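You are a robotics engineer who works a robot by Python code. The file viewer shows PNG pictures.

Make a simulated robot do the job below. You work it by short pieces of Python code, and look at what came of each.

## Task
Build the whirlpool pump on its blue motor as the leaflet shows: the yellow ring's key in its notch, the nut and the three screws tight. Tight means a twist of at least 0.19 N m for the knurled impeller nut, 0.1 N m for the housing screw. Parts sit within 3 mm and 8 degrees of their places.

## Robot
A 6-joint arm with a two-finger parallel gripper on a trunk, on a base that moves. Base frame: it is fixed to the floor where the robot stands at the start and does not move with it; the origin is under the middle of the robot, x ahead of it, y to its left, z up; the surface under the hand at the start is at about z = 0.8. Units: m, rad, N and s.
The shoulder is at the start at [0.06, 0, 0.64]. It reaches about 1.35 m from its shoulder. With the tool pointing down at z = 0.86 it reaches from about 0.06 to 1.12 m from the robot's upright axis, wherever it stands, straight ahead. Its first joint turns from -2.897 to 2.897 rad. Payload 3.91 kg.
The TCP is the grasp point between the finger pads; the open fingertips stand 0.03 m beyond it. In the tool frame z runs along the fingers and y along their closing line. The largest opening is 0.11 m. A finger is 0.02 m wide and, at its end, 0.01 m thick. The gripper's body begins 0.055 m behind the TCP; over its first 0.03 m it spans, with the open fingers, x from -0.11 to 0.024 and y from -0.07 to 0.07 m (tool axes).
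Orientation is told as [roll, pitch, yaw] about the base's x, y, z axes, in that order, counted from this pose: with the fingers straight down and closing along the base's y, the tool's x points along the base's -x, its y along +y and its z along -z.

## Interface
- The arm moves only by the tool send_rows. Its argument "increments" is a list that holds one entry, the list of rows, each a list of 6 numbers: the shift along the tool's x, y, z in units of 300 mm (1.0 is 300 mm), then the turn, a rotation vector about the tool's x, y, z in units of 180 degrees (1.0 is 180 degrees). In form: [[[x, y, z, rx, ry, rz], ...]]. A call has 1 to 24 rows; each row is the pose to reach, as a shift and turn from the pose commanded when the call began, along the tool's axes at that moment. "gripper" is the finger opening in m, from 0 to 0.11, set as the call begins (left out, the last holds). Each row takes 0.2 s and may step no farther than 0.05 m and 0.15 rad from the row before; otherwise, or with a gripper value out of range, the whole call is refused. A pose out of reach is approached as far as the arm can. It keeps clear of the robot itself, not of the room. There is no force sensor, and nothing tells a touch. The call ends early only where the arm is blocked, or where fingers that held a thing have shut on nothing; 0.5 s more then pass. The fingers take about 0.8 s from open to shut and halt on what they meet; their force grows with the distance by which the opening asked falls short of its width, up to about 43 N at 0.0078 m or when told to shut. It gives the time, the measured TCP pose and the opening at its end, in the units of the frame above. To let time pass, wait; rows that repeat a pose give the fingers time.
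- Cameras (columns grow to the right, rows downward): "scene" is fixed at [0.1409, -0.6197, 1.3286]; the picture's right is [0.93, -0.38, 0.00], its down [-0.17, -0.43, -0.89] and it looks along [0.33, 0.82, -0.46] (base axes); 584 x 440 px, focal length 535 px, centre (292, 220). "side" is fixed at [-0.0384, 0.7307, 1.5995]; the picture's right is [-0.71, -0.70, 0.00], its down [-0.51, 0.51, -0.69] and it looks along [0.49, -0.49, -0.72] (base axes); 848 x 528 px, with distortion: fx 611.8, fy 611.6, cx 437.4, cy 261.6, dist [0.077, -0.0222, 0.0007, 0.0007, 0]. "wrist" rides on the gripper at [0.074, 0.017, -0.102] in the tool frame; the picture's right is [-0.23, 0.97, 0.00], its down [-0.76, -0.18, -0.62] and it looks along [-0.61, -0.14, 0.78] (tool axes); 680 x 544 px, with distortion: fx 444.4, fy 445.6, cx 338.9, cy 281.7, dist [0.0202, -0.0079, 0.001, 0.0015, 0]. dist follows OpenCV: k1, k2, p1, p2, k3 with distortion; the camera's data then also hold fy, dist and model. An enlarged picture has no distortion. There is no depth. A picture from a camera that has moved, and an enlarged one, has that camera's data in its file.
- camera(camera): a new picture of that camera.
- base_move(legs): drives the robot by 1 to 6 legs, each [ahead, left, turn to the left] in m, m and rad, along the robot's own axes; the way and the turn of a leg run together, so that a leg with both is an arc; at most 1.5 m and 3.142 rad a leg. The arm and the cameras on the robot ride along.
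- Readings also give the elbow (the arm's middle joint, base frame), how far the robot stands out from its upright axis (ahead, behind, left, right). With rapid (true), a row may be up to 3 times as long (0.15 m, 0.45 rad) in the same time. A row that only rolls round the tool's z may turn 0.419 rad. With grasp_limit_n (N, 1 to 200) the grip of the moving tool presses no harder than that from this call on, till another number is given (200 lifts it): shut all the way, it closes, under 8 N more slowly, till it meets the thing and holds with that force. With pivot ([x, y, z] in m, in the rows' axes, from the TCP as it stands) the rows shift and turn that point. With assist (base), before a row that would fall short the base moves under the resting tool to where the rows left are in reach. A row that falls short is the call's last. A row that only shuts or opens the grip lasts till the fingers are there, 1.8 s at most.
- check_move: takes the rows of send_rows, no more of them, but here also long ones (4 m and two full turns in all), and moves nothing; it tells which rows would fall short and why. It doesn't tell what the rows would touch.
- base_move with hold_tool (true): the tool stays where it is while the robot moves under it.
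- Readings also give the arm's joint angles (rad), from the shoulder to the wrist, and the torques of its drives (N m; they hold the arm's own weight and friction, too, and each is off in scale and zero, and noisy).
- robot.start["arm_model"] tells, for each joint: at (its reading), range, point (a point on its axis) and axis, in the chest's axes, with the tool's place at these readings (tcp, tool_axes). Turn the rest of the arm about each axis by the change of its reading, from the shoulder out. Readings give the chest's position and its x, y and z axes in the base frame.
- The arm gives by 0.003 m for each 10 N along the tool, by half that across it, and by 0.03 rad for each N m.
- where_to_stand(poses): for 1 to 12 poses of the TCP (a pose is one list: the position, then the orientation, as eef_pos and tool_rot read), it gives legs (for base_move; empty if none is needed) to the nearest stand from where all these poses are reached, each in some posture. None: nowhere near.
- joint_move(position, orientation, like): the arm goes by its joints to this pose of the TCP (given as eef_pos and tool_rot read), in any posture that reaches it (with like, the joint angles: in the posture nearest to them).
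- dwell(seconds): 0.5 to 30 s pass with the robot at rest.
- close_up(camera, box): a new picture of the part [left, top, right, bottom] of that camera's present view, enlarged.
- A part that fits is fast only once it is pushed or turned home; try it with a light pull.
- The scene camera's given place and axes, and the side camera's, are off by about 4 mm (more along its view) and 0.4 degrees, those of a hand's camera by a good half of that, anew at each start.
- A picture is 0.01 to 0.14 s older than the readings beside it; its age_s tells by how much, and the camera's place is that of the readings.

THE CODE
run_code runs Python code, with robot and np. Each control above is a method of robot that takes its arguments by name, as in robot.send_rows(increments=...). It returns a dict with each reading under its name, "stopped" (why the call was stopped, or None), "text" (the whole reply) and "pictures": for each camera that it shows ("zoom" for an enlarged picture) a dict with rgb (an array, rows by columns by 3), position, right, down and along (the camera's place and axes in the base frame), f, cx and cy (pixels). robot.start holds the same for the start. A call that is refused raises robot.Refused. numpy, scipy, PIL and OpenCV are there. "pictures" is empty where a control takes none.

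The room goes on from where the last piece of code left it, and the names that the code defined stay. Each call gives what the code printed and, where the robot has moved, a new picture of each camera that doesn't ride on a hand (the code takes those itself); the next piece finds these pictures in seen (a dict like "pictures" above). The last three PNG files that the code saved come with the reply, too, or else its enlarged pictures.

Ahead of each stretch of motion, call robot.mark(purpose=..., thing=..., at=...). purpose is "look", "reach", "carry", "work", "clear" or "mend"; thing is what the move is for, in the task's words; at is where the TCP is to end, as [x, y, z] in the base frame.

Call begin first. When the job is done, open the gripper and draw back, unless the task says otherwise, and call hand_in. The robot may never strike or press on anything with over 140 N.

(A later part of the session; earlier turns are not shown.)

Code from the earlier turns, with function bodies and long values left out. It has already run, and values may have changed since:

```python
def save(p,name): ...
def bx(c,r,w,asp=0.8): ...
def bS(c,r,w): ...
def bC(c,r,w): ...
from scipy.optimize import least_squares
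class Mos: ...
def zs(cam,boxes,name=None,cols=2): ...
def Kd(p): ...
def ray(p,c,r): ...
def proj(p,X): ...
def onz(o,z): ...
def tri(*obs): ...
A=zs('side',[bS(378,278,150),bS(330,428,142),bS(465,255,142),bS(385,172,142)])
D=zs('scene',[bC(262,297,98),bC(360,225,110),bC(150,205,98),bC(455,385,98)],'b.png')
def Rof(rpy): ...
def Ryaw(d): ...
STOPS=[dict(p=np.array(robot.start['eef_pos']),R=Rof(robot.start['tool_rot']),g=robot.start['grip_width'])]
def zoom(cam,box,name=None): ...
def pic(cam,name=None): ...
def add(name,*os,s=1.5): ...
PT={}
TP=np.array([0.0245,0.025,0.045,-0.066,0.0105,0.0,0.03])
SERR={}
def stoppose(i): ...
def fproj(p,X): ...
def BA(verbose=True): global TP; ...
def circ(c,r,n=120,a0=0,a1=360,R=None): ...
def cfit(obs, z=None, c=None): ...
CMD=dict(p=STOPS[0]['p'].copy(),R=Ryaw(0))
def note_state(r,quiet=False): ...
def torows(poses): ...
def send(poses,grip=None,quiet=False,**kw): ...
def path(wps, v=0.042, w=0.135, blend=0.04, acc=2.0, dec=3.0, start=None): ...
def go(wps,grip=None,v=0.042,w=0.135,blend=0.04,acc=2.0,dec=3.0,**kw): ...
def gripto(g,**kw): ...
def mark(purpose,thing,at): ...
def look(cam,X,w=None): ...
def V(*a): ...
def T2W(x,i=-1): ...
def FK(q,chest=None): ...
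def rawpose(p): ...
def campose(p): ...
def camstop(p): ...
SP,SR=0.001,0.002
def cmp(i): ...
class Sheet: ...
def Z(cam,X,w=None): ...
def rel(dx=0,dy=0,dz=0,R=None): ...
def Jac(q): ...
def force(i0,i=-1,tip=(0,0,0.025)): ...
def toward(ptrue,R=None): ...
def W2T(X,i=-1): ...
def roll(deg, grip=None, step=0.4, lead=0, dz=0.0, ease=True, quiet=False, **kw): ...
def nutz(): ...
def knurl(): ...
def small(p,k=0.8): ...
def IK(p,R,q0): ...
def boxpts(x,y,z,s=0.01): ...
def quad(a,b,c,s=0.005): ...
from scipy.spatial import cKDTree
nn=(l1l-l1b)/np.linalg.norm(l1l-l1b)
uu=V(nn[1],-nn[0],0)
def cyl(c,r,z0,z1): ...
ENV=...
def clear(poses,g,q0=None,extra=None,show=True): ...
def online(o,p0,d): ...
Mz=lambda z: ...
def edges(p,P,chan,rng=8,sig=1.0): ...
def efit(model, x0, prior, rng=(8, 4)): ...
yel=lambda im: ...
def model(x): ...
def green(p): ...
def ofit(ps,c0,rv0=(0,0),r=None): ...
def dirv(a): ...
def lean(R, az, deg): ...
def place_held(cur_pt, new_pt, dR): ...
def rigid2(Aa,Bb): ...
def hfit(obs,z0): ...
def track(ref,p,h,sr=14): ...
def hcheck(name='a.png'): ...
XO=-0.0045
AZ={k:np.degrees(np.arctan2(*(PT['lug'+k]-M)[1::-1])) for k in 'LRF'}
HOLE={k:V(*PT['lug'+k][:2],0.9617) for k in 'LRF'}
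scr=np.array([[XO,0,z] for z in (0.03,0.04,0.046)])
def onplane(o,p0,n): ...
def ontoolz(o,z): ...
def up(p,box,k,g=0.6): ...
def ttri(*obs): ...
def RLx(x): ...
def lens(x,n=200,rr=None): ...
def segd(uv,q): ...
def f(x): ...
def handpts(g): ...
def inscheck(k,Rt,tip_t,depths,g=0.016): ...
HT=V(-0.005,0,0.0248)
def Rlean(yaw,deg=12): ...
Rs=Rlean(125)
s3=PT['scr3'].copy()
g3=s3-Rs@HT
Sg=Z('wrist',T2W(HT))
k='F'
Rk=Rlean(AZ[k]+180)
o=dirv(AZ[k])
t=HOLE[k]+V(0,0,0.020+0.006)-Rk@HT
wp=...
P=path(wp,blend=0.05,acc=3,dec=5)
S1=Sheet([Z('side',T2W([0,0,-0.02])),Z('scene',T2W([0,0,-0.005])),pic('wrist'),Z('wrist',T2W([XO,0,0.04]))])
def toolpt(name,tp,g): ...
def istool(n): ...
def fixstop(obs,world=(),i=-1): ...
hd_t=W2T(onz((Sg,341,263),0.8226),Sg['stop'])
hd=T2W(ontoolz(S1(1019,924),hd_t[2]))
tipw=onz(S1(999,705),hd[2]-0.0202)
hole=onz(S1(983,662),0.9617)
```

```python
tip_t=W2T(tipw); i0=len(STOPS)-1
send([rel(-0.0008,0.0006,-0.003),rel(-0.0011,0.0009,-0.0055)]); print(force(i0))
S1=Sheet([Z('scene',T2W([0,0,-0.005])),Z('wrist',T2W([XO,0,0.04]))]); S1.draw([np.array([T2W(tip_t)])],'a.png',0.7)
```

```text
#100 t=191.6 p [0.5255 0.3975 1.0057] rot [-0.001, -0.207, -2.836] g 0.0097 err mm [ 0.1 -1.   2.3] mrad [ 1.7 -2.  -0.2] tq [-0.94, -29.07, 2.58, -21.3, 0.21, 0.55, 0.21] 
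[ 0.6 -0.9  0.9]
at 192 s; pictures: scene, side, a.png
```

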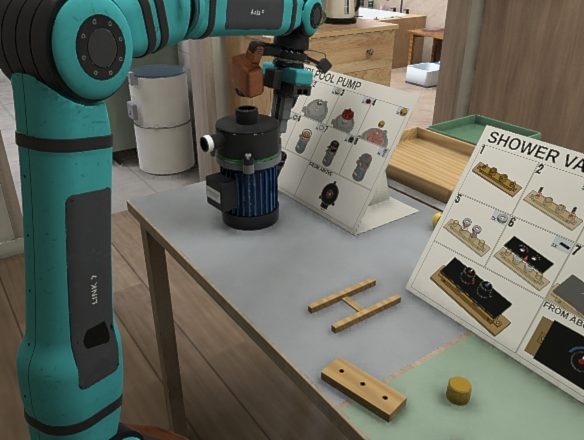

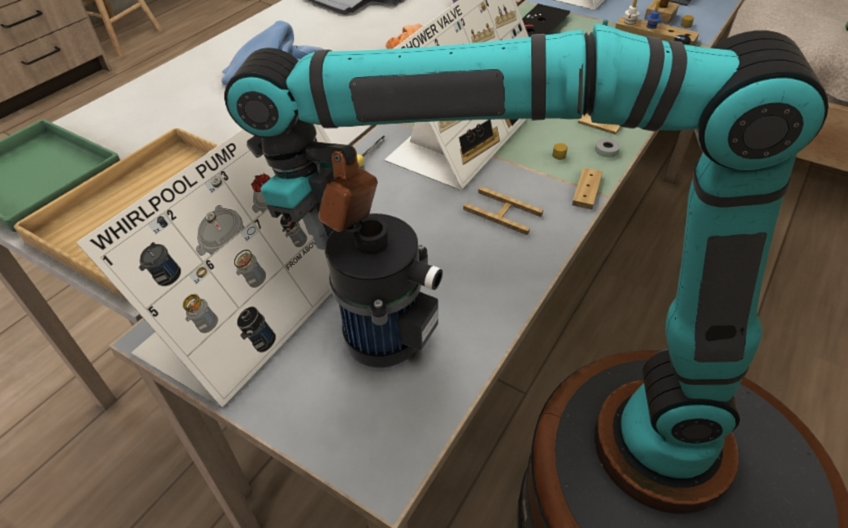

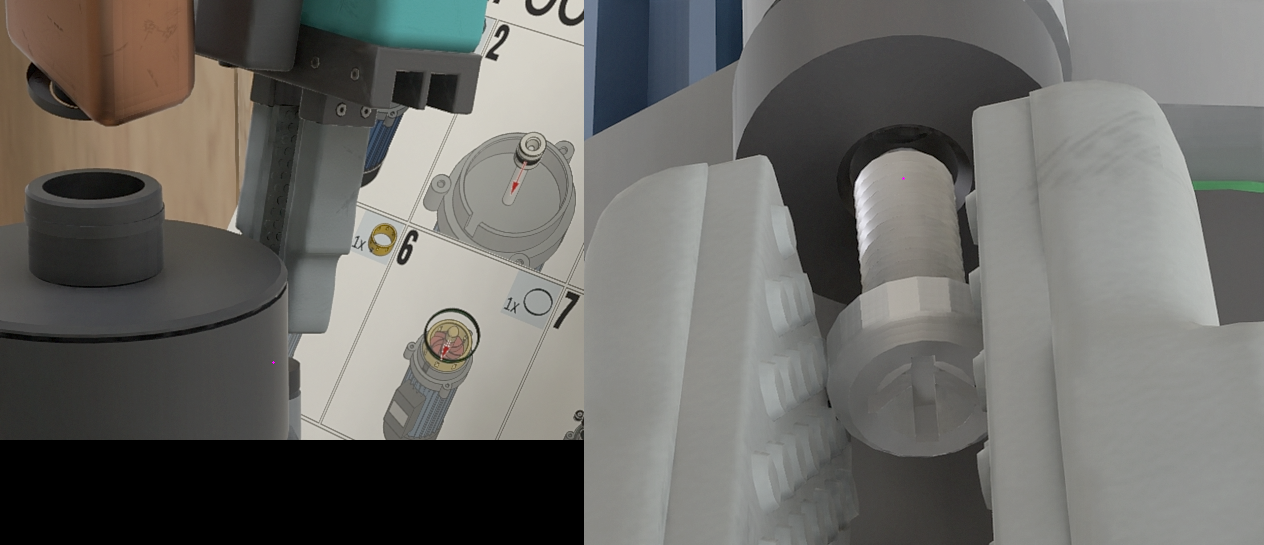

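```python
go([rel(0,0,-0.0085)],v=0.0035,acc=1,dec=1,grasp_limit_n=8); F=force(i0); print(F)
a=Z('wrist',T2W([XO,0,0.04]))
if F[2]<4:
    mark('clear','housing screw',CMD['p']+V(0,0,0.05))
    gripto(0.019)
S1=Sheet([a,Z('wrist',T2W([XO,0,0.04])),Z('side',V(0.82,0.09,0.81)),Z('scene',V(0.795,0.19,0.81))]); S1.draw([],'a.png',0.7)
```

```text
#101 t=192.8 p [0.5261 0.3977 0.9978] rot [-0.001, -0.208, -2.836] g 0.0098 err mm [ 0.7 -0.8  2.9] mrad [ 1.4 -1.1 -0.2] tq [-0.56, -29.91, 2.63, -21.37, 0.06, 0.49, 0.14] 
[ 0.  -0.5  0.4]
#102 t=193.3 p [0.5265 0.3983 0.9971] rot [0.001, -0.208, -2.836] g 0.019 err mm [ 1.1 -0.2  2.2] mrad [-0.5 -1.7  0.2] tq [-0.49, -29.48, 3.1, -22.22, 0.03, 0.67, 0.11]
at 193 s; pictures: scene, side, a.png
```

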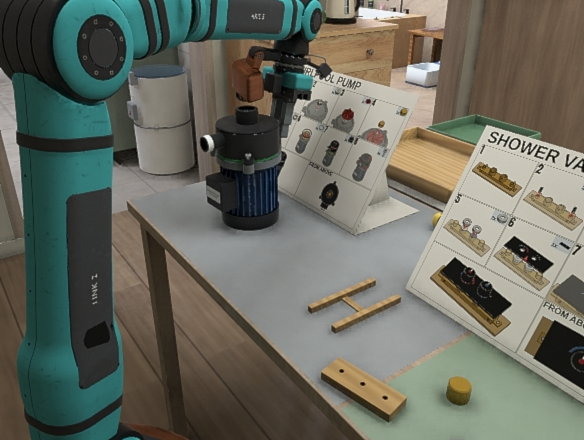

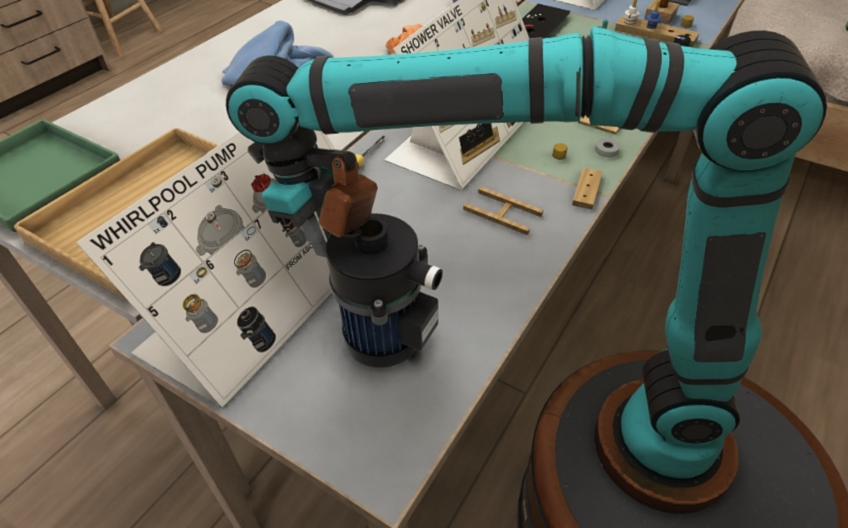

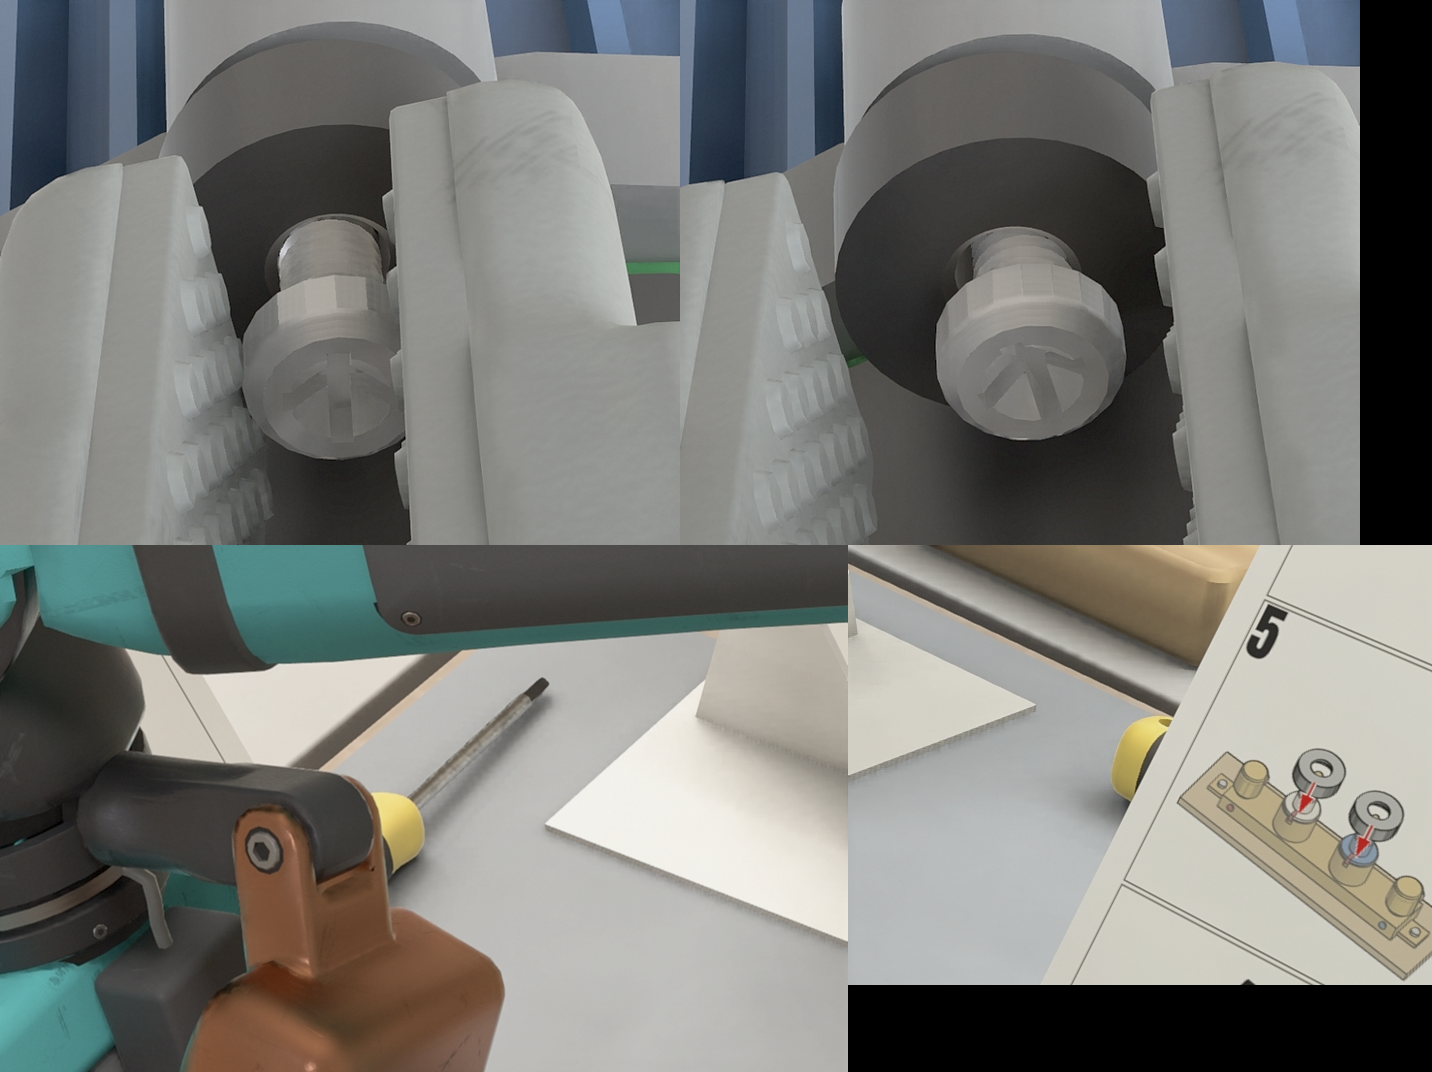

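```python
hF=onz(S1(1031,384),0.9715); print('headF',hF,onz(S1(1018,275),0.9617))
zh=0.8135
tp0=onz(S1(546,682),zh); nk=onz(A(1138,697),zh); print(tp0,nk,onz(A(1268,580),zh))
d=(tp0-nk)/np.linalg.norm(tp0-nk); azd=np.degrees(np.arctan2(d[1],d[0])); print(azd)
s_,e=online(S1(1135,757),nk,d); print(s_,e,onz(S1(1135,757),zh))
for z in (0.805,0.81,0.8135,0.817): print(z,onz(S1(546,682),z),onz(A(1138,697),z),onz(S1(1135,757),z))
hend=nk-0.105*d; gp=hend+0.04*d; print(gp)
Rd=Ryaw(azd+180); pre=V(gp[0],gp[1],0.875)
wp=[rel(*(0.012*o+V(0,0,0.07))),(V(0.66,0.2,1.12),Rlean(150,4)),(V(gp[0]+0.005,gp[1],1.11),Ryaw(azd+184)),(pre+V(0,0,0.12),Rd),(pre,Rd)]
P=path(wp,blend=0.05,dec=4,w=0.145); clear(P[2:]+[(V(gp[0],gp[1],0.833),Rd)],0.05)
# table's front edge
e1=onz(D(171,634),0.7995); print(e1,onz(D(153,637),0.7995),onz(D(385,878),0.7995))
for az in (13.6,0,-10):
    Rh=lean(Ryaw(az+180),az+180,90); p=V(0.24,0.50,0.8135)
    q=IK(V(0.25,0.5,0.84),Ryaw(az+180),STOPS[-1]['q'])
    clear([(p+V(0,0,0.02*(90-a)/90),lean(Ryaw(az+180),az+180,a)) for a in range(0,91,10)],0.04,q0=q)
```

```text
headF [0.5168 0.3948 0.9715] [0.5166 0.395  0.9617]
[0.8446 0.0093 0.8135] [0.8241 0.0906 0.8135] [0.8447 0.0095 0.8135]
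-75.87060387926118
-0.10860801718117757 0.002458957913008979 [0.7936 0.1924 0.8135]
0.805 [0.8541 0.0014 0.805 ] [0.8334 0.0837 0.805 ] [0.8045 0.2057 0.805 ]
0.81 [0.8485 0.0061 0.81  ] [0.8279 0.0878 0.81  ] [0.7981 0.1979 0.81  ]
0.8135 [0.8446 0.0093 0.8135] [0.8241 0.0906 0.8135] [0.7936 0.1924 0.8135]
0.817 [0.8406 0.0125 0.817 ] [0.8202 0.0935 0.817 ] [0.7892 0.1868 0.817 ]
[0.8082 0.1537 0.8135]
21 rows; joint margin 0.22 {('hand', 'leaf1'): (4, 15), ('hand', 'leaf2'): (39, 15), ('hand', 'motor'): (34, 0), ('hand', 'table'): (3, 20), ('wrist', 'leaf1'): (38, 19), ('fore', 'leaf2'): (32, 20)} [-0.2   0.33  0.    1.6  -0.    1.22 -1.61]
[0.2149 0.5594 0.7995] [0.2081 0.5592 0.7995] [0.2572 0.3371 0.7995]
10 rows; joint margin 0.13 {('hand', 'table'): (-101, 9), ('wrist', 'table'): (-50, 9), ('fore', 'table'): (2, 9)} [-1.62  0.07  0.    2.43 -1.72  1.46 -0.63]
10 rows; joint margin 0.22 {('hand', 'motor'): (44, 0), ('hand', 'table'): (-101, 9), ('wrist', 'table'): (-50, 9), ('fore', 'table'): (1, 9)} [-1.63  0.14  0.    2.34 -1.53  1.6  -0.66]
10 rows; joint margin 0.29 {('hand', 'motor'): (40, 0), ('hand', 'table'): (-101, 9), ('wrist', 'table'): (-50, 9), ('fore', 'table'): (1, 9)} [-1.62  0.19  0.    2.28 -1.4   1.71 -0.67]
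at 193 s; pictures: none, as the robot has not moved
```

```python
hend=nk-0.108*d; gp=hend+0.045*d; pre=V(gp[0],gp[1],0.875); SD0=dict(tip=tp0.copy(),end=hend.copy(),az=azd)
wp=[rel(*(0.012*o+V(0,0,0.07))),(V(0.66,0.2,1.125),Rlean(150,4)),(V(gp[0],gp[1],1.11)+0.025*uu,Ryaw(azd+184)),(pre+0.022*uu+V(0,0,0.07),Rd),(pre,Rd)]
P=path(wp,blend=0.05,dec=4,w=0.145); clear(P[2:]+[(V(gp[0],gp[1],0.833),Rd)],0.05)
```

```text
21 rows; joint margin 0.22 {('hand', 'leaf1'): (18, 16), ('hand', 'motor'): (35, 0), ('hand', 'table'): (3, 20), ('wrist', 'leaf1'): (40, 19), ('fore', 'leaf2'): (30, 20)} [-0.2   0.33  0.    1.6  -0.    1.22 -1.62]
at 193 s; pictures: none, as the robot has not moved
```

```python
mark('reach','screwdriver',V(gp[0],gp[1],0.833))
send(P[:2],quiet=True); send(P[2:],grip=0.052)
w=pic('wrist')
S1=Sheet([w,Z('wrist',gp,260),Z('side',gp+0.06*d),Z('scene',hend)]); S1.draw([],'a.png',0.7)
```

```text
#104 t=198.8 p [0.8108 0.1509 0.8778] rot [0.002, -0.001, 1.814] g 0.0523 err mm [ 2.1 -0.8  2.8] mrad [ 0.5  2.2 -3.4] tq [-0.94, -41.51, 2.74, -21.93, 0.11, 0.03, 0.17]
at 199 s; pictures: scene, side, a.png
```

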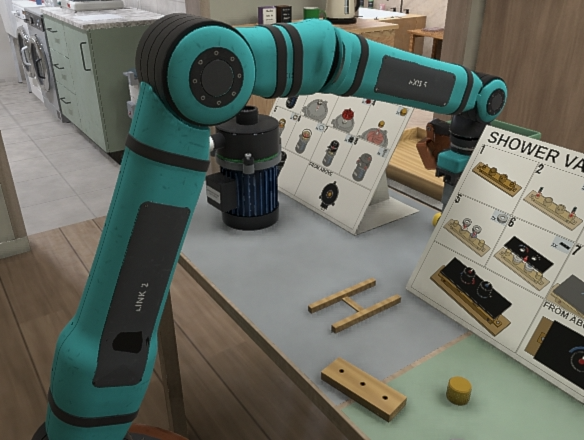

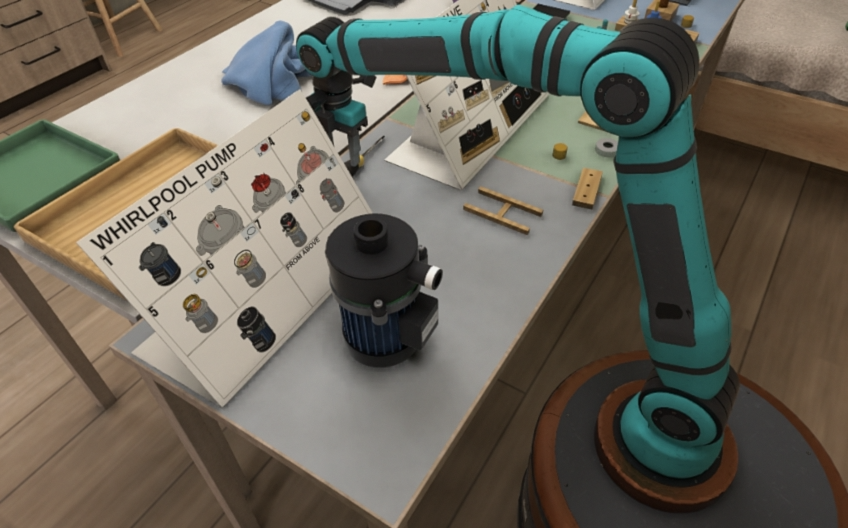

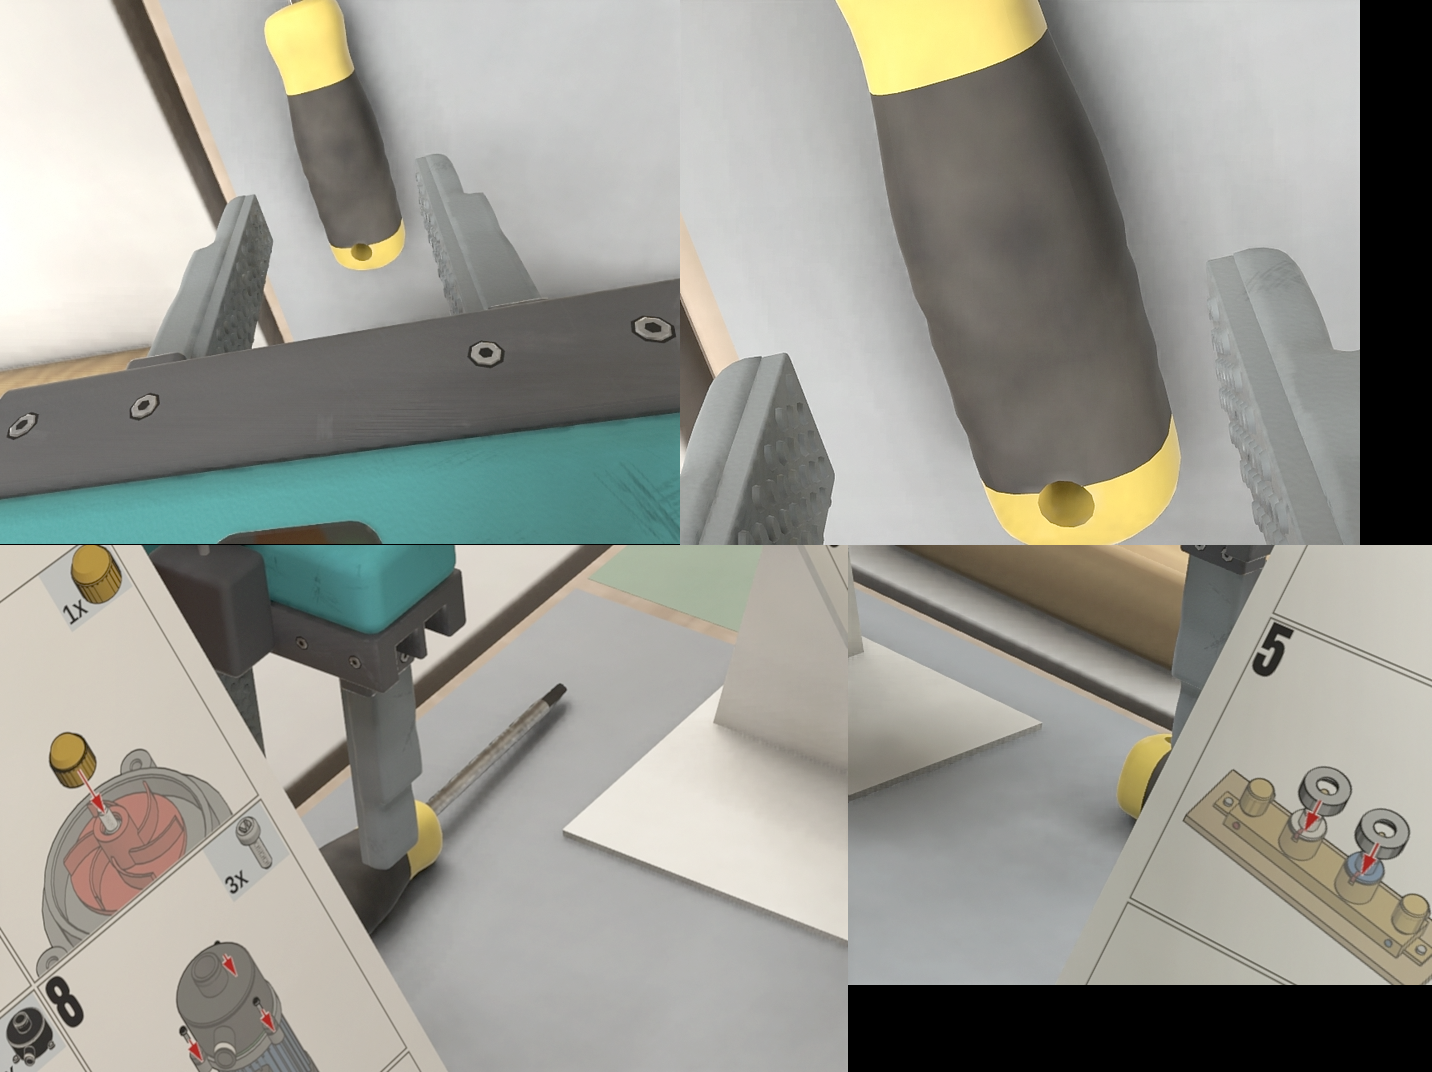

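```python
fixstop([('rb+2',S1(354,662)),('rb+1',S1(301,643))])
print('neck',tri(S1(292,2),A(1138,697)),'hole',tri(S1(1066,503),S1(1171,739)))
for a_,b_ in (((265,36),(341,15)),((871,93),(1046,33)),((900,262),(1118,212)),((935,345),(1146,300)),((985,484),(1178,440))):
    pa,pb=onz(S1(*a_),0.815),onz(S1(*b_),0.815); print(np.round(1000*W2T(pa),1),np.round(1000*W2T(pb),1),np.round(1000*W2T((pa+pb)/2),1),round(1000*np.linalg.norm(pa-pb),1))
print('end',W2T(onz(S1(364,269),0.826)),'tip',W2T(onz(S1(564,688),0.815)),W2T(onz(S1(292,2),0.815)))
```

```text
fix [-0.1 -0.5  0.1 -1.1 -0.  -1.4] res [-0.1 -0.2 -0.2 -0.4]
neck (array([0.8233, 0.0947, 0.8163]), [np.float64(2.86), np.float64(2.86)]) hole (array([0.7991, 0.1841, 0.8292]), [np.float64(1.49), np.float64(1.49)])
[ 49.  -13.8  61.4] [49.1 11.9 61.4] [49.1 -0.9 61.4] 25.7
[ 29.9 -12.2  61.4] [31.9 12.6 61.4] [30.9  0.2 61.4] 24.9
[  5.7 -15.2  61.4] [ 5.8 17.8 61.4] [ 5.8  1.3 61.4] 33.0
[ -8.6 -13.7  61.4] [-8.7 19.7 61.5] [-8.7  3.  61.4] 33.4
[-35.8 -12.2  61.4] [-34.6  21.   61.5] [-35.2   4.4  61.5] 33.3
end [-0.0445  0.0008  0.0505] tip [0.144  0.0016 0.0613] [ 0.0561 -0.0024  0.0614]
at 199 s; pictures: none, as the robot has not moved
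```

```python
azd=-72.6; Rd=Ryaw(azd+180); gp=T2W([0.004,0.0018,0.0614]); gp[2]=0.8338
SD0.update(gp=gp.copy(),R=Rd.copy())
go([toward(gp,Rd)],v=0.018,acc=1,dec=2.5)
SD0['cmd']=CMD['p'].copy()
gripto(0.0,grasp_limit_n=30); i_g=len(STOPS)-1
Wg=pic('wrist')
azE=4; dE=dirv(azE); edge0=V(0.2081,0.5592,0.7995); eP=edge0+nn*(0.50-0.5592)/nn[1]
pE=eP+0.028*dE; pE[2]=SD0['cmd'][2]; RE=Ryaw(azE+180); print(eP,pE)
sdp=np.vstack([np.array([[x,0,0.019+0.05*max(x,0)] for x in np.arange(-0.05,0.145,0.005)])+[0,dy,dz] for dy,dz in((0,0),(0.015,0),(-0.015,0),(0,0.012))])
wp=[rel(*(0.02*uu+V(0,0,0.09))),(CMD['p']+0.02*uu+V(0,0,0.30),Ryaw(azd+186)),(V(pE[0]+0.02,pE[1]-0.005,1.125),RE),(pE+V(0,0,0.1),RE),(pE+V(0,0,0.012),RE)]
P=path(wp,blend=0.06,acc=2,dec=4); clear(P[1:],0.033,extra=sdp)
Sheet([Wg,Z('side',gp+0.06*d)],'a.png')
```

```text
#105 t=200.2 p [0.8063 0.1464 0.8342] rot [0.001, 0.004, 1.875] g 0.0523 err mm [-1.5 -1.   1.8] mrad [-4.1 -0.2  0.5] tq [0.1, -42.09, 3.21, -21.26, -0.08, 0.17, 0.14] 
#106 t=201.4 p [0.8064 0.1467 0.8339] rot [-0.003, 0.002, 1.872] g 0.0325 err mm [-1.4 -0.7  1.5] mrad [-1.  -3.5 -2.5] tq [-0.51, -40.32, 2.9, -20.66, 0.09, 0.42, 0.19] 
[0.2225 0.5    0.7995] [0.2504 0.502  0.8324]
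31 rows; joint margin 0.25 {('hand', 'leaf1'): (12, 1), ('hand', 'motor'): (41, 30), ('hand', 'table'): (15, 30), ('fore', 'leaf2'): (35, 0), ('held', 'table'): (7, 30)} [-1.21 -0.05  0.    2.04  0.    1.15 -2.  ]
at 201 s; pictures: scene, side, a.png
```

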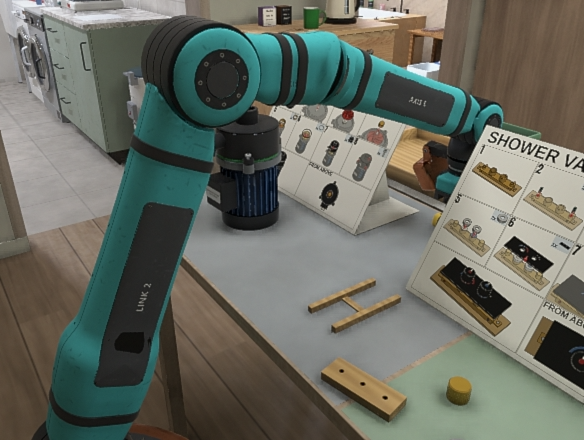

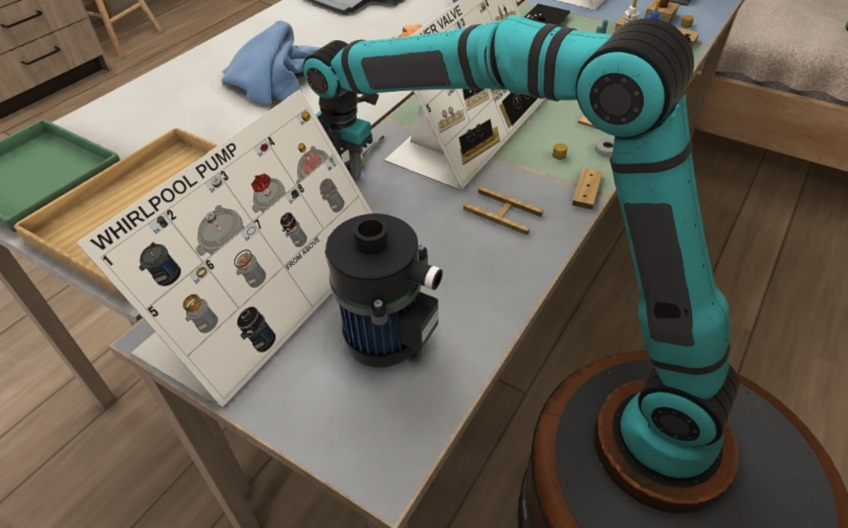

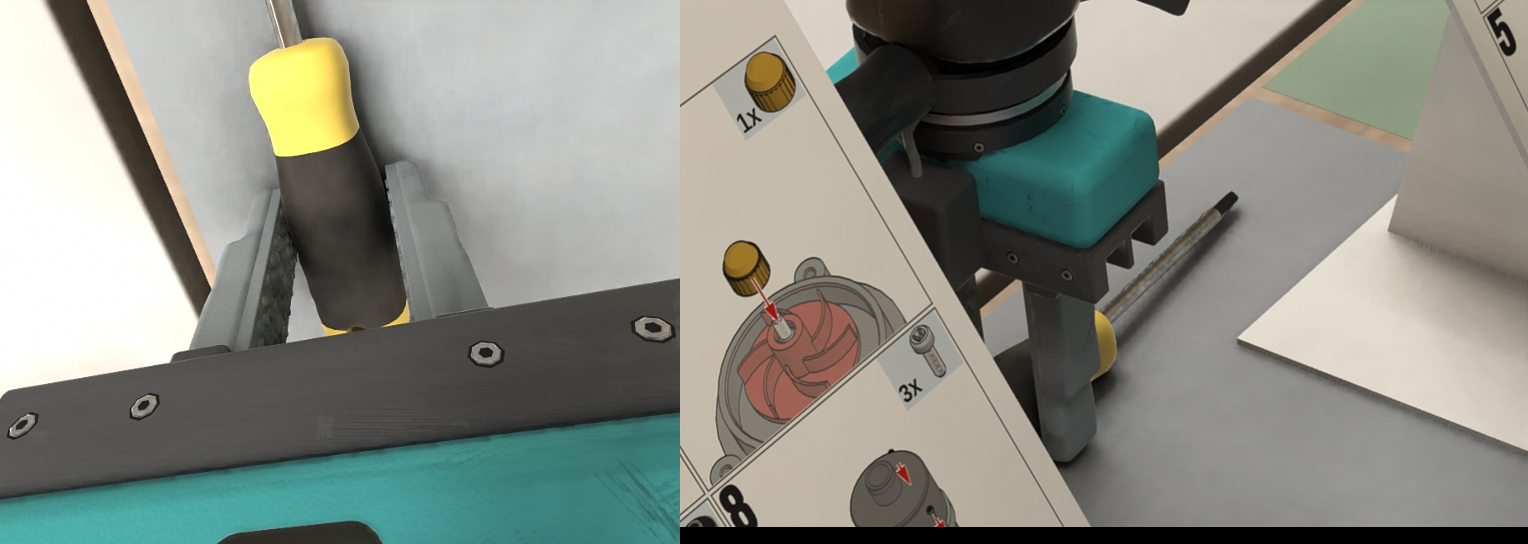

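```python
wp=[rel(*(0.028*uu-0.004*nn+V(0,0,0.07))),(CMD['p']+0.025*uu+V(0,0,0.295),Ryaw(azd+186)),(V(pE[0]+0.02,pE[1]-0.005,1.115),RE),(pE+V(0,0,0.15),RE)]
P=path(wp,blend=0.07,acc=2,dec=2,v=0.049); clear(P[1:],0.033,extra=sdp)
mark('carry','screwdriver',pE)
send(P)
S1=Sheet([Z('side',T2W([0.05,0,0.0]),200),Z('scene',T2W([0.05,0,-0.01]),110),Z('side',T2W([0.13,0,0.025])),pic('wrist')]); S1.draw([],'a.png',0.8)
```

```text
23 rows; joint margin 0.27 {('hand', 'leaf1'): (21, 1), ('fore', 'leaf2'): (35, 0), ('held', 'leaf1'): (39, 6), ('held', 'table'): (40, 0)} [-1.21 -0.1   0.    1.83  0.    1.41 -2.  ]
#107 t=206.6 p [0.2492 0.5    0.9846] rot [0.003, -0.005, -3.072] g 0.0325 err mm [-1.2 -2.   2.2] mrad [-3.3  4.8 -0.2] tq [-0.2, -19.75, 2.4, -22.35, 0.06, 0.23, 0.09]
at 207 s; pictures: scene, side, a.png
```

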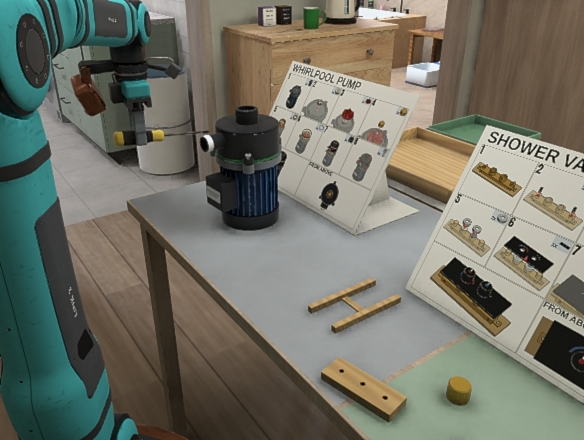

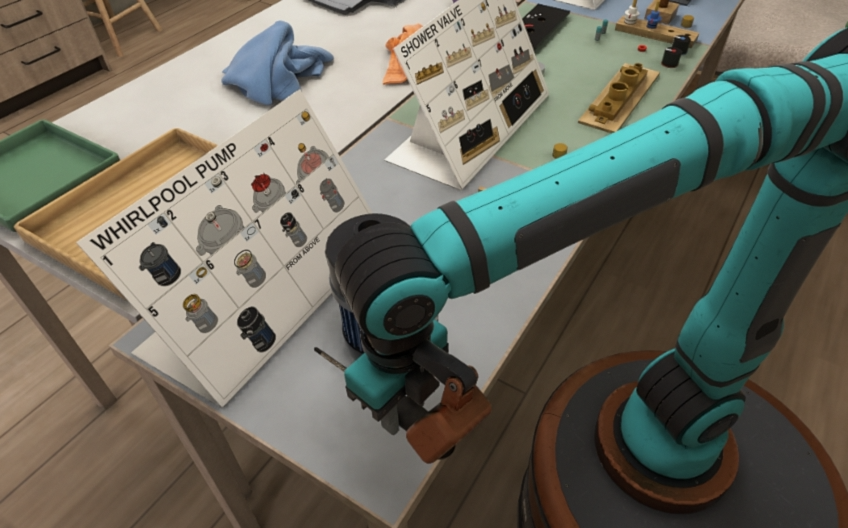

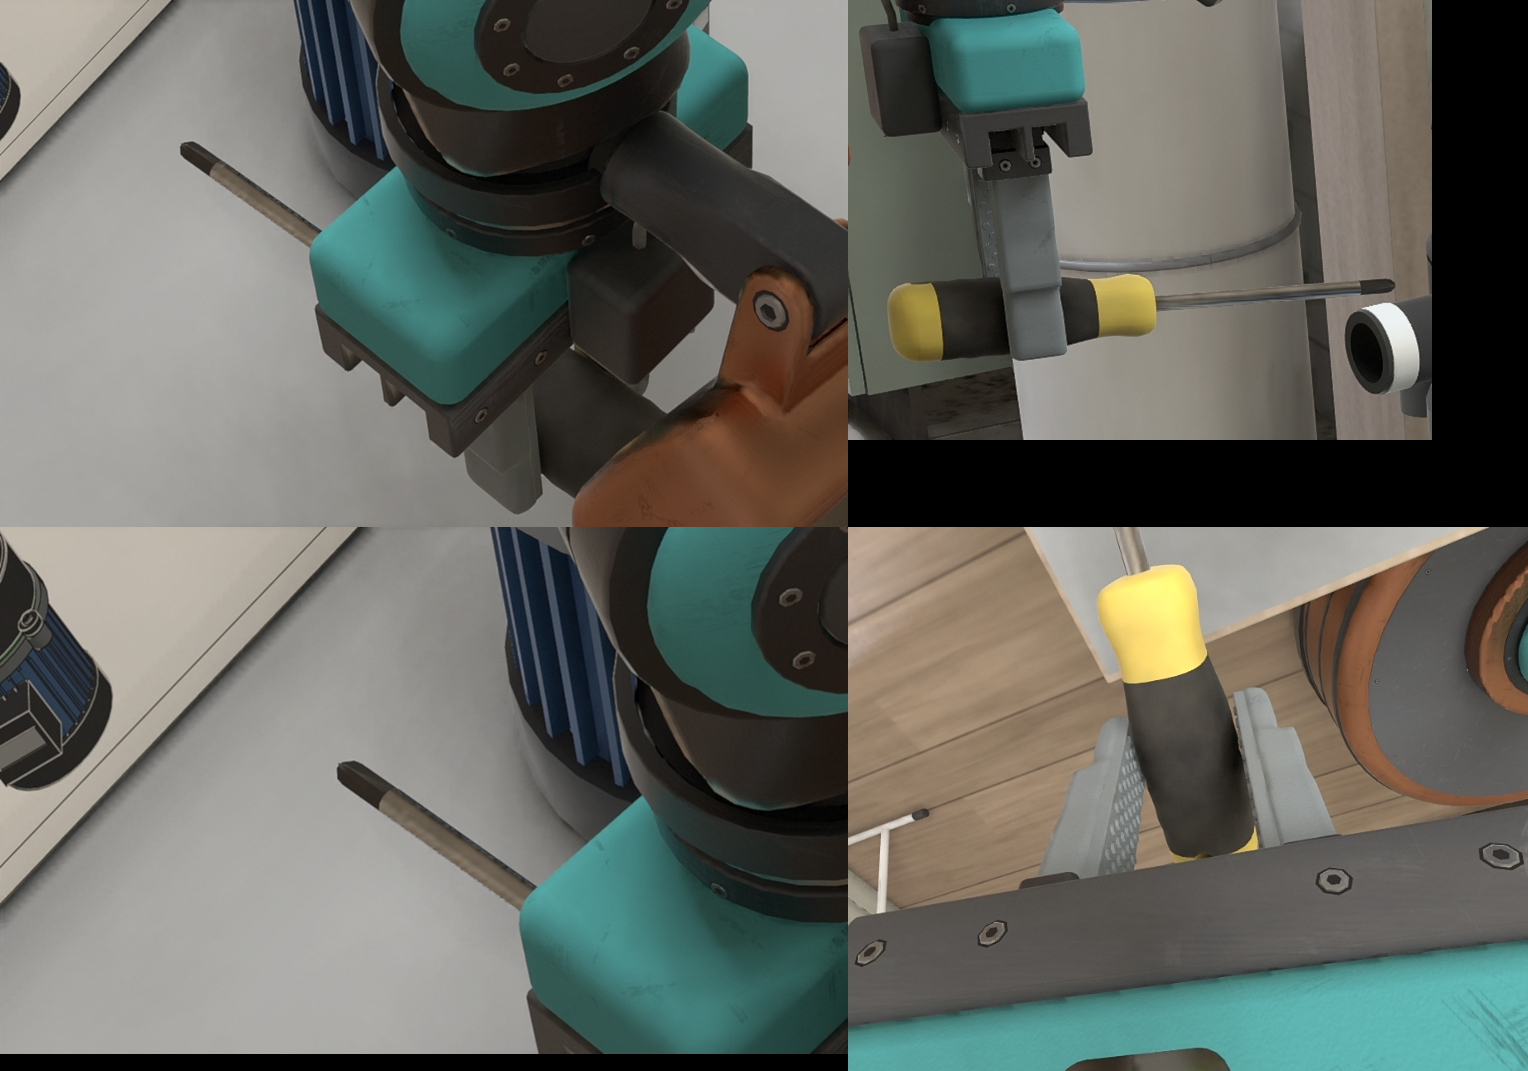

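```python
fixstop([('rb-2',S1(481,415)),('rb-1',S1(541,358))])
tp=tri(S1(338,766),S1(1394,285)); jn=tri(S1(385,798),S1(1361,288)); print(W2T(tp[0]),tp[1],W2T(jn[0]),jn[1])
R_,t_=stoppose(len(STOPS)-1)
for nme,oo in (('neck',S1(1156,304)),('end',S1(893,323)),('tip',S1(1394,285)),('capTop',S1(935,283)),('capBot',S1(942,359))): print(nme,W2T(onplane(oo,t_,R_[:,1])))
go([(pE+V(0,0,-0.0003),RE)],v=0.035,acc=1,dec=5); print(force(len(STOPS)-2))
gripto(0.05)
S1=Sheet([Z('side',T2W([0.05,0,0.0]),200),Z('scene',T2W([0.05,0,-0.01]),110),pic('wrist')]); S1.draw([],'a.png',0.8)
```

```text
fix [-0.2  0.1 -0.3  0.6  1.1 -0.1] res [ 0.3  0.4  0.  -0.5]
[ 0.1525 -0.0043  0.0301] [np.float64(0.35), np.float64(0.35)] [ 0.138  -0.0036  0.0292] [np.float64(0.32), np.float64(0.32)]
neck [ 0.0515 -0.      0.0233]
end [-0.0503  0.      0.0167]
tip [ 0.1509 -0.      0.0288]
capTop [-0.0326  0.      0.0031]
capBot [-0.0341 -0.      0.0338]
#108 t=208.7 p [0.2487 0.501  0.8354] rot [0.003, -0.005, -3.072] g 0.0325 err mm [-1.7 -1.   3.3] mrad [-3.3  4.8 -0.2] tq [0.23, -21.63, 2.89, -21.61, 0.05, 0.14, 0.08] 
[-0.2  0.  -0.1]
#109 t=209.3 p [0.2496 0.5026 0.8339] rot [0.002, -0.007, -3.071] g 0.0497 err mm [-0.8  0.6  1.8] mrad [-2.5  6.8  0.8] tq [0.01, -21.11, 2.69, -20.53, -0.09, 0.2, 0.16]
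at 209 s; pictures: scene, side, a.png
```

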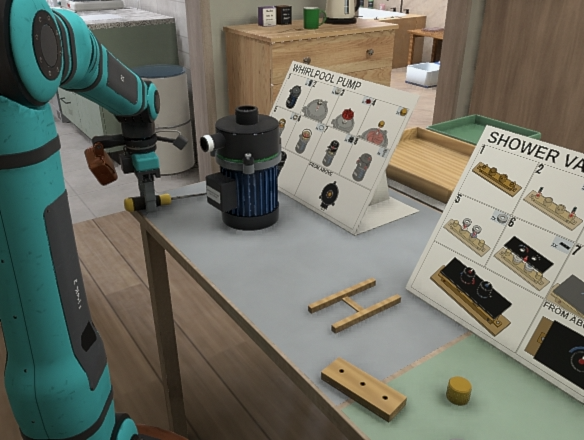

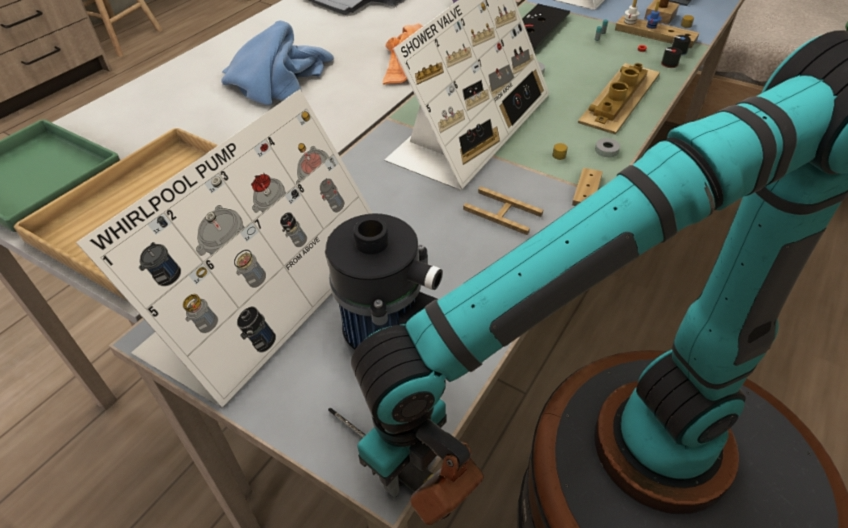

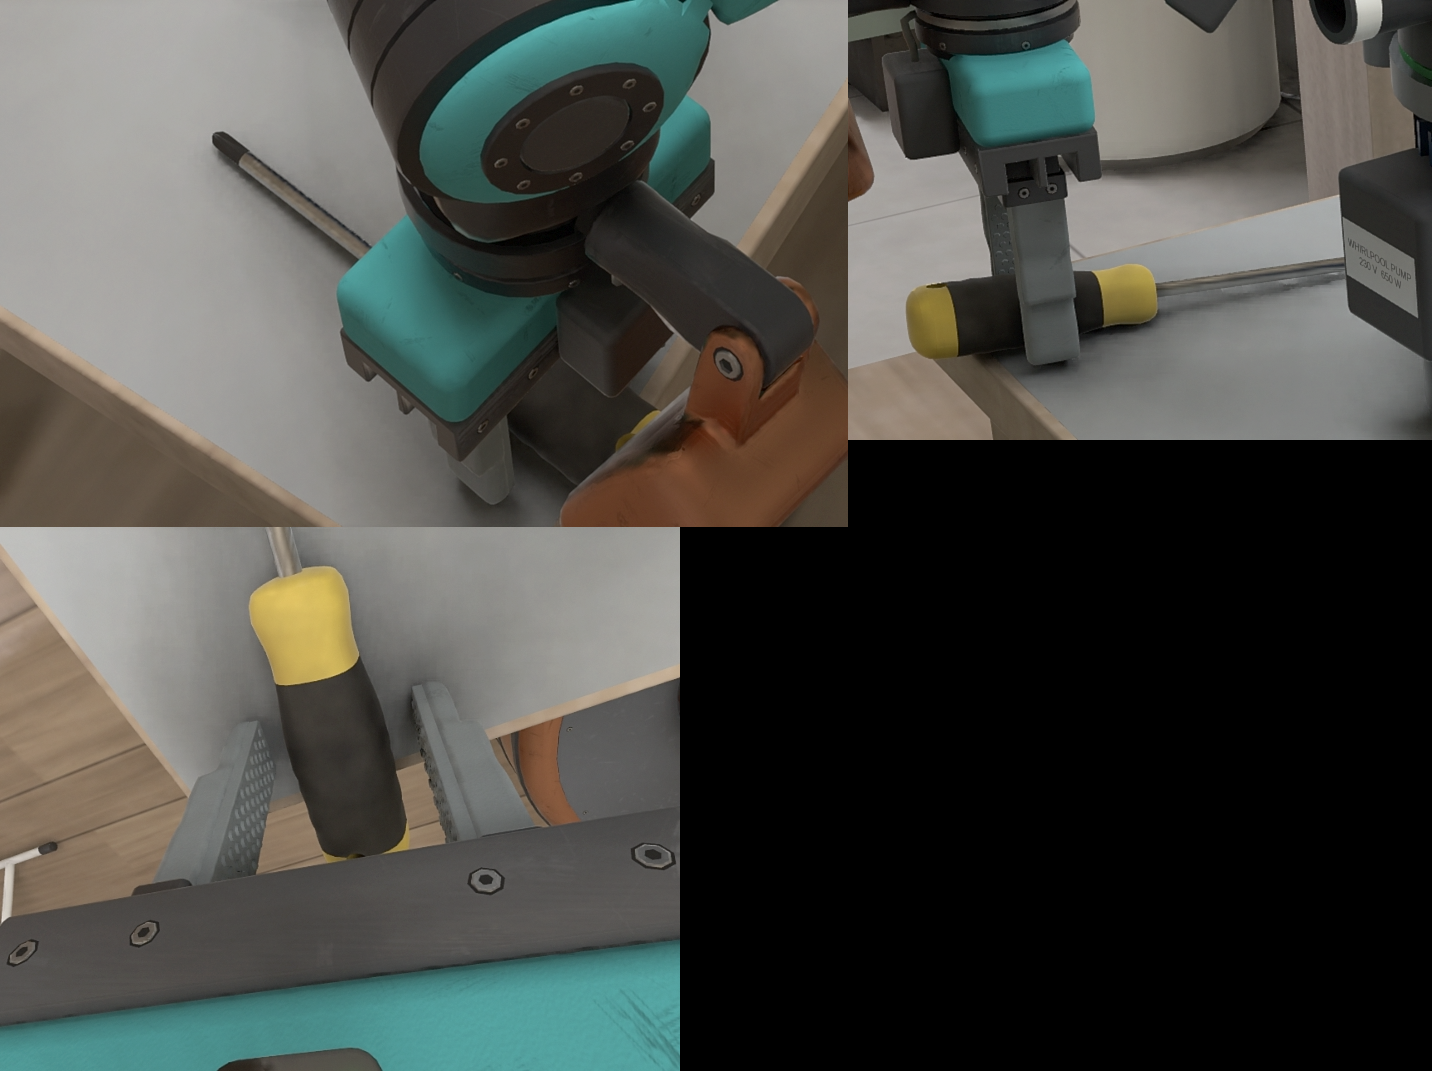

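```python
fixstop([('rb-2',S1(483,428)),('rb-1',S1(533,373))])
def linefit(tip,o_end,o_lat):
    # vertical plane through the shank's image line is ambiguous, so use the wrist ray plane
    pass
tipE=onz(S1(214,134),0.803); nkE,e=tri(S1(1157,289),S1(289,577)); print(tipE,nkE,e,np.linalg.norm(tipE-nkE))
hm=(onz(S1(289,750),0.8137)+onz(S1(391,735),0.8137))/2; hr=(onz(S1(322,850),0.8155)+onz(S1(407,830),0.8155))/2; print(hm,hr)
ax_=tipE-hr; ax_/=np.linalg.norm(ax_); azS=np.degrees(np.arctan2(ax_[1],ax_[0])); slope=np.degrees(np.arcsin(-ax_[2])); print(azS,slope)
LSD=0.203; LT=0.171
Rh=lean(Ryaw(azS+180),azS+180,90-slope); pH=tipE-LT*ax_; print(Rh[:,2],ax_,pH)
f0=CMD['p']+CMD['R']@V(0,0,0.03); f1=pH+0.03*ax_+V(0,0,0.001)
wp=[]
for a in np.linspace(0,1,10)[1:]:
    R=lean(Ryaw(azE+180+a*(azS-azE)),azE+180+a*(azS-azE),a*(90-slope)); ft=f0+(f1-f0)*a; ft[2]=f0[2]+(f1[2]-f0[2])*min(1,2.5*a)+0.008*np.sin(np.pi*a)
    wp.append((ft-R@V(0,0,0.03),R))
tabpts=np.vstack([quad(edge0-V(0,0,z),edge0-V(0,0,z)-0.4*nn,edge0-V(0,0,z)+(0.25 if z==0 else 0.01)*uu,0.003) for z in np.arange(0,0.15,0.005)])
ENV['edge']=cKDTree(tabpts)
P=path(wp,blend=0.01,acc=2,dec=4,w=0.13); clear(P,0.05)
r=robot.check_move(increments=[torows(P)]); print(r['text'])
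```

```text
fix [ 0.2  0.2  0.1  0.6 -0.6  0.4] res [-0.2 -0.4  0.2  0.7]
[0.403  0.5152 0.803 ] [0.3006 0.507  0.8115] [np.float64(0.96), np.float64(0.96)] 0.10307054675978006
[0.2507 0.5019 0.8137] [0.2088 0.4993 0.8155]
4.690335386485628 3.669660048583941
[ 0.9946  0.0816 -0.064 ] [ 0.9946  0.0816 -0.064 ] [0.2329 0.5012 0.8139]
15 rows; joint margin 0.20 {('hand', 'motor'): (44, 0), ('hand', 'edge'): (3, 0), ('hand', 'table'): (-93, 14), ('wrist', 'table'): (-36, 14), ('fore', 'table'): (15, 14)} [-1.64  0.1   0.    2.36 -1.54  1.51 -0.69]
every row is in reach
at 209 s; pictures: scene, side
```

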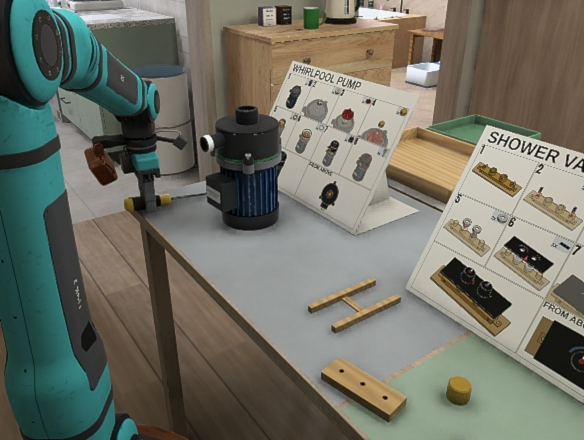

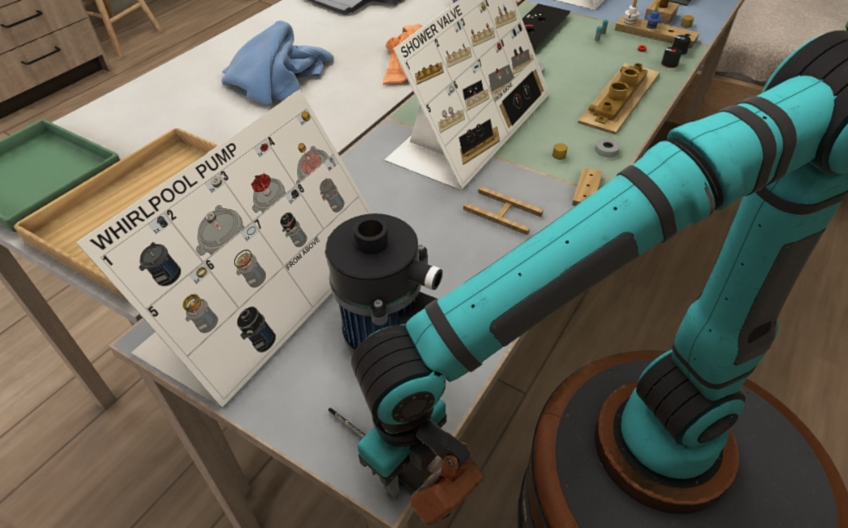

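```python
mark('reach','screwdriver',pH)
P=path(wp,blend=0.01,acc=2,dec=4,w=0.11); SWING=[(CMD['p'].copy(),CMD['R'].copy())]+P
send(P,grip=0.062)
S1=Sheet([Z('side',T2W([0.0,0,-0.01]),150),Z('scene',T2W([0.0,0,0.03]),104),Z('side',T2W([0.0,0,0.12])),pic('wrist')]); S1.draw([np.array([T2W([0,0,z]) for z in np.arange(-0.03,0.172,0.01)])],'a.png',0.8)
```

```text
#110 t=213.1 p [0.2322 0.5013 0.8188] rot [0.032, 1.502, -3.026] g 0.0618 err mm [-0.7  0.1  3.9] mrad [-2.6  4.5  1.8] tq [-0.19, -24.36, 2.66, -16.02, -1.07, 1.38, 0.2]
at 213 s; pictures: scene, side, a.png
```

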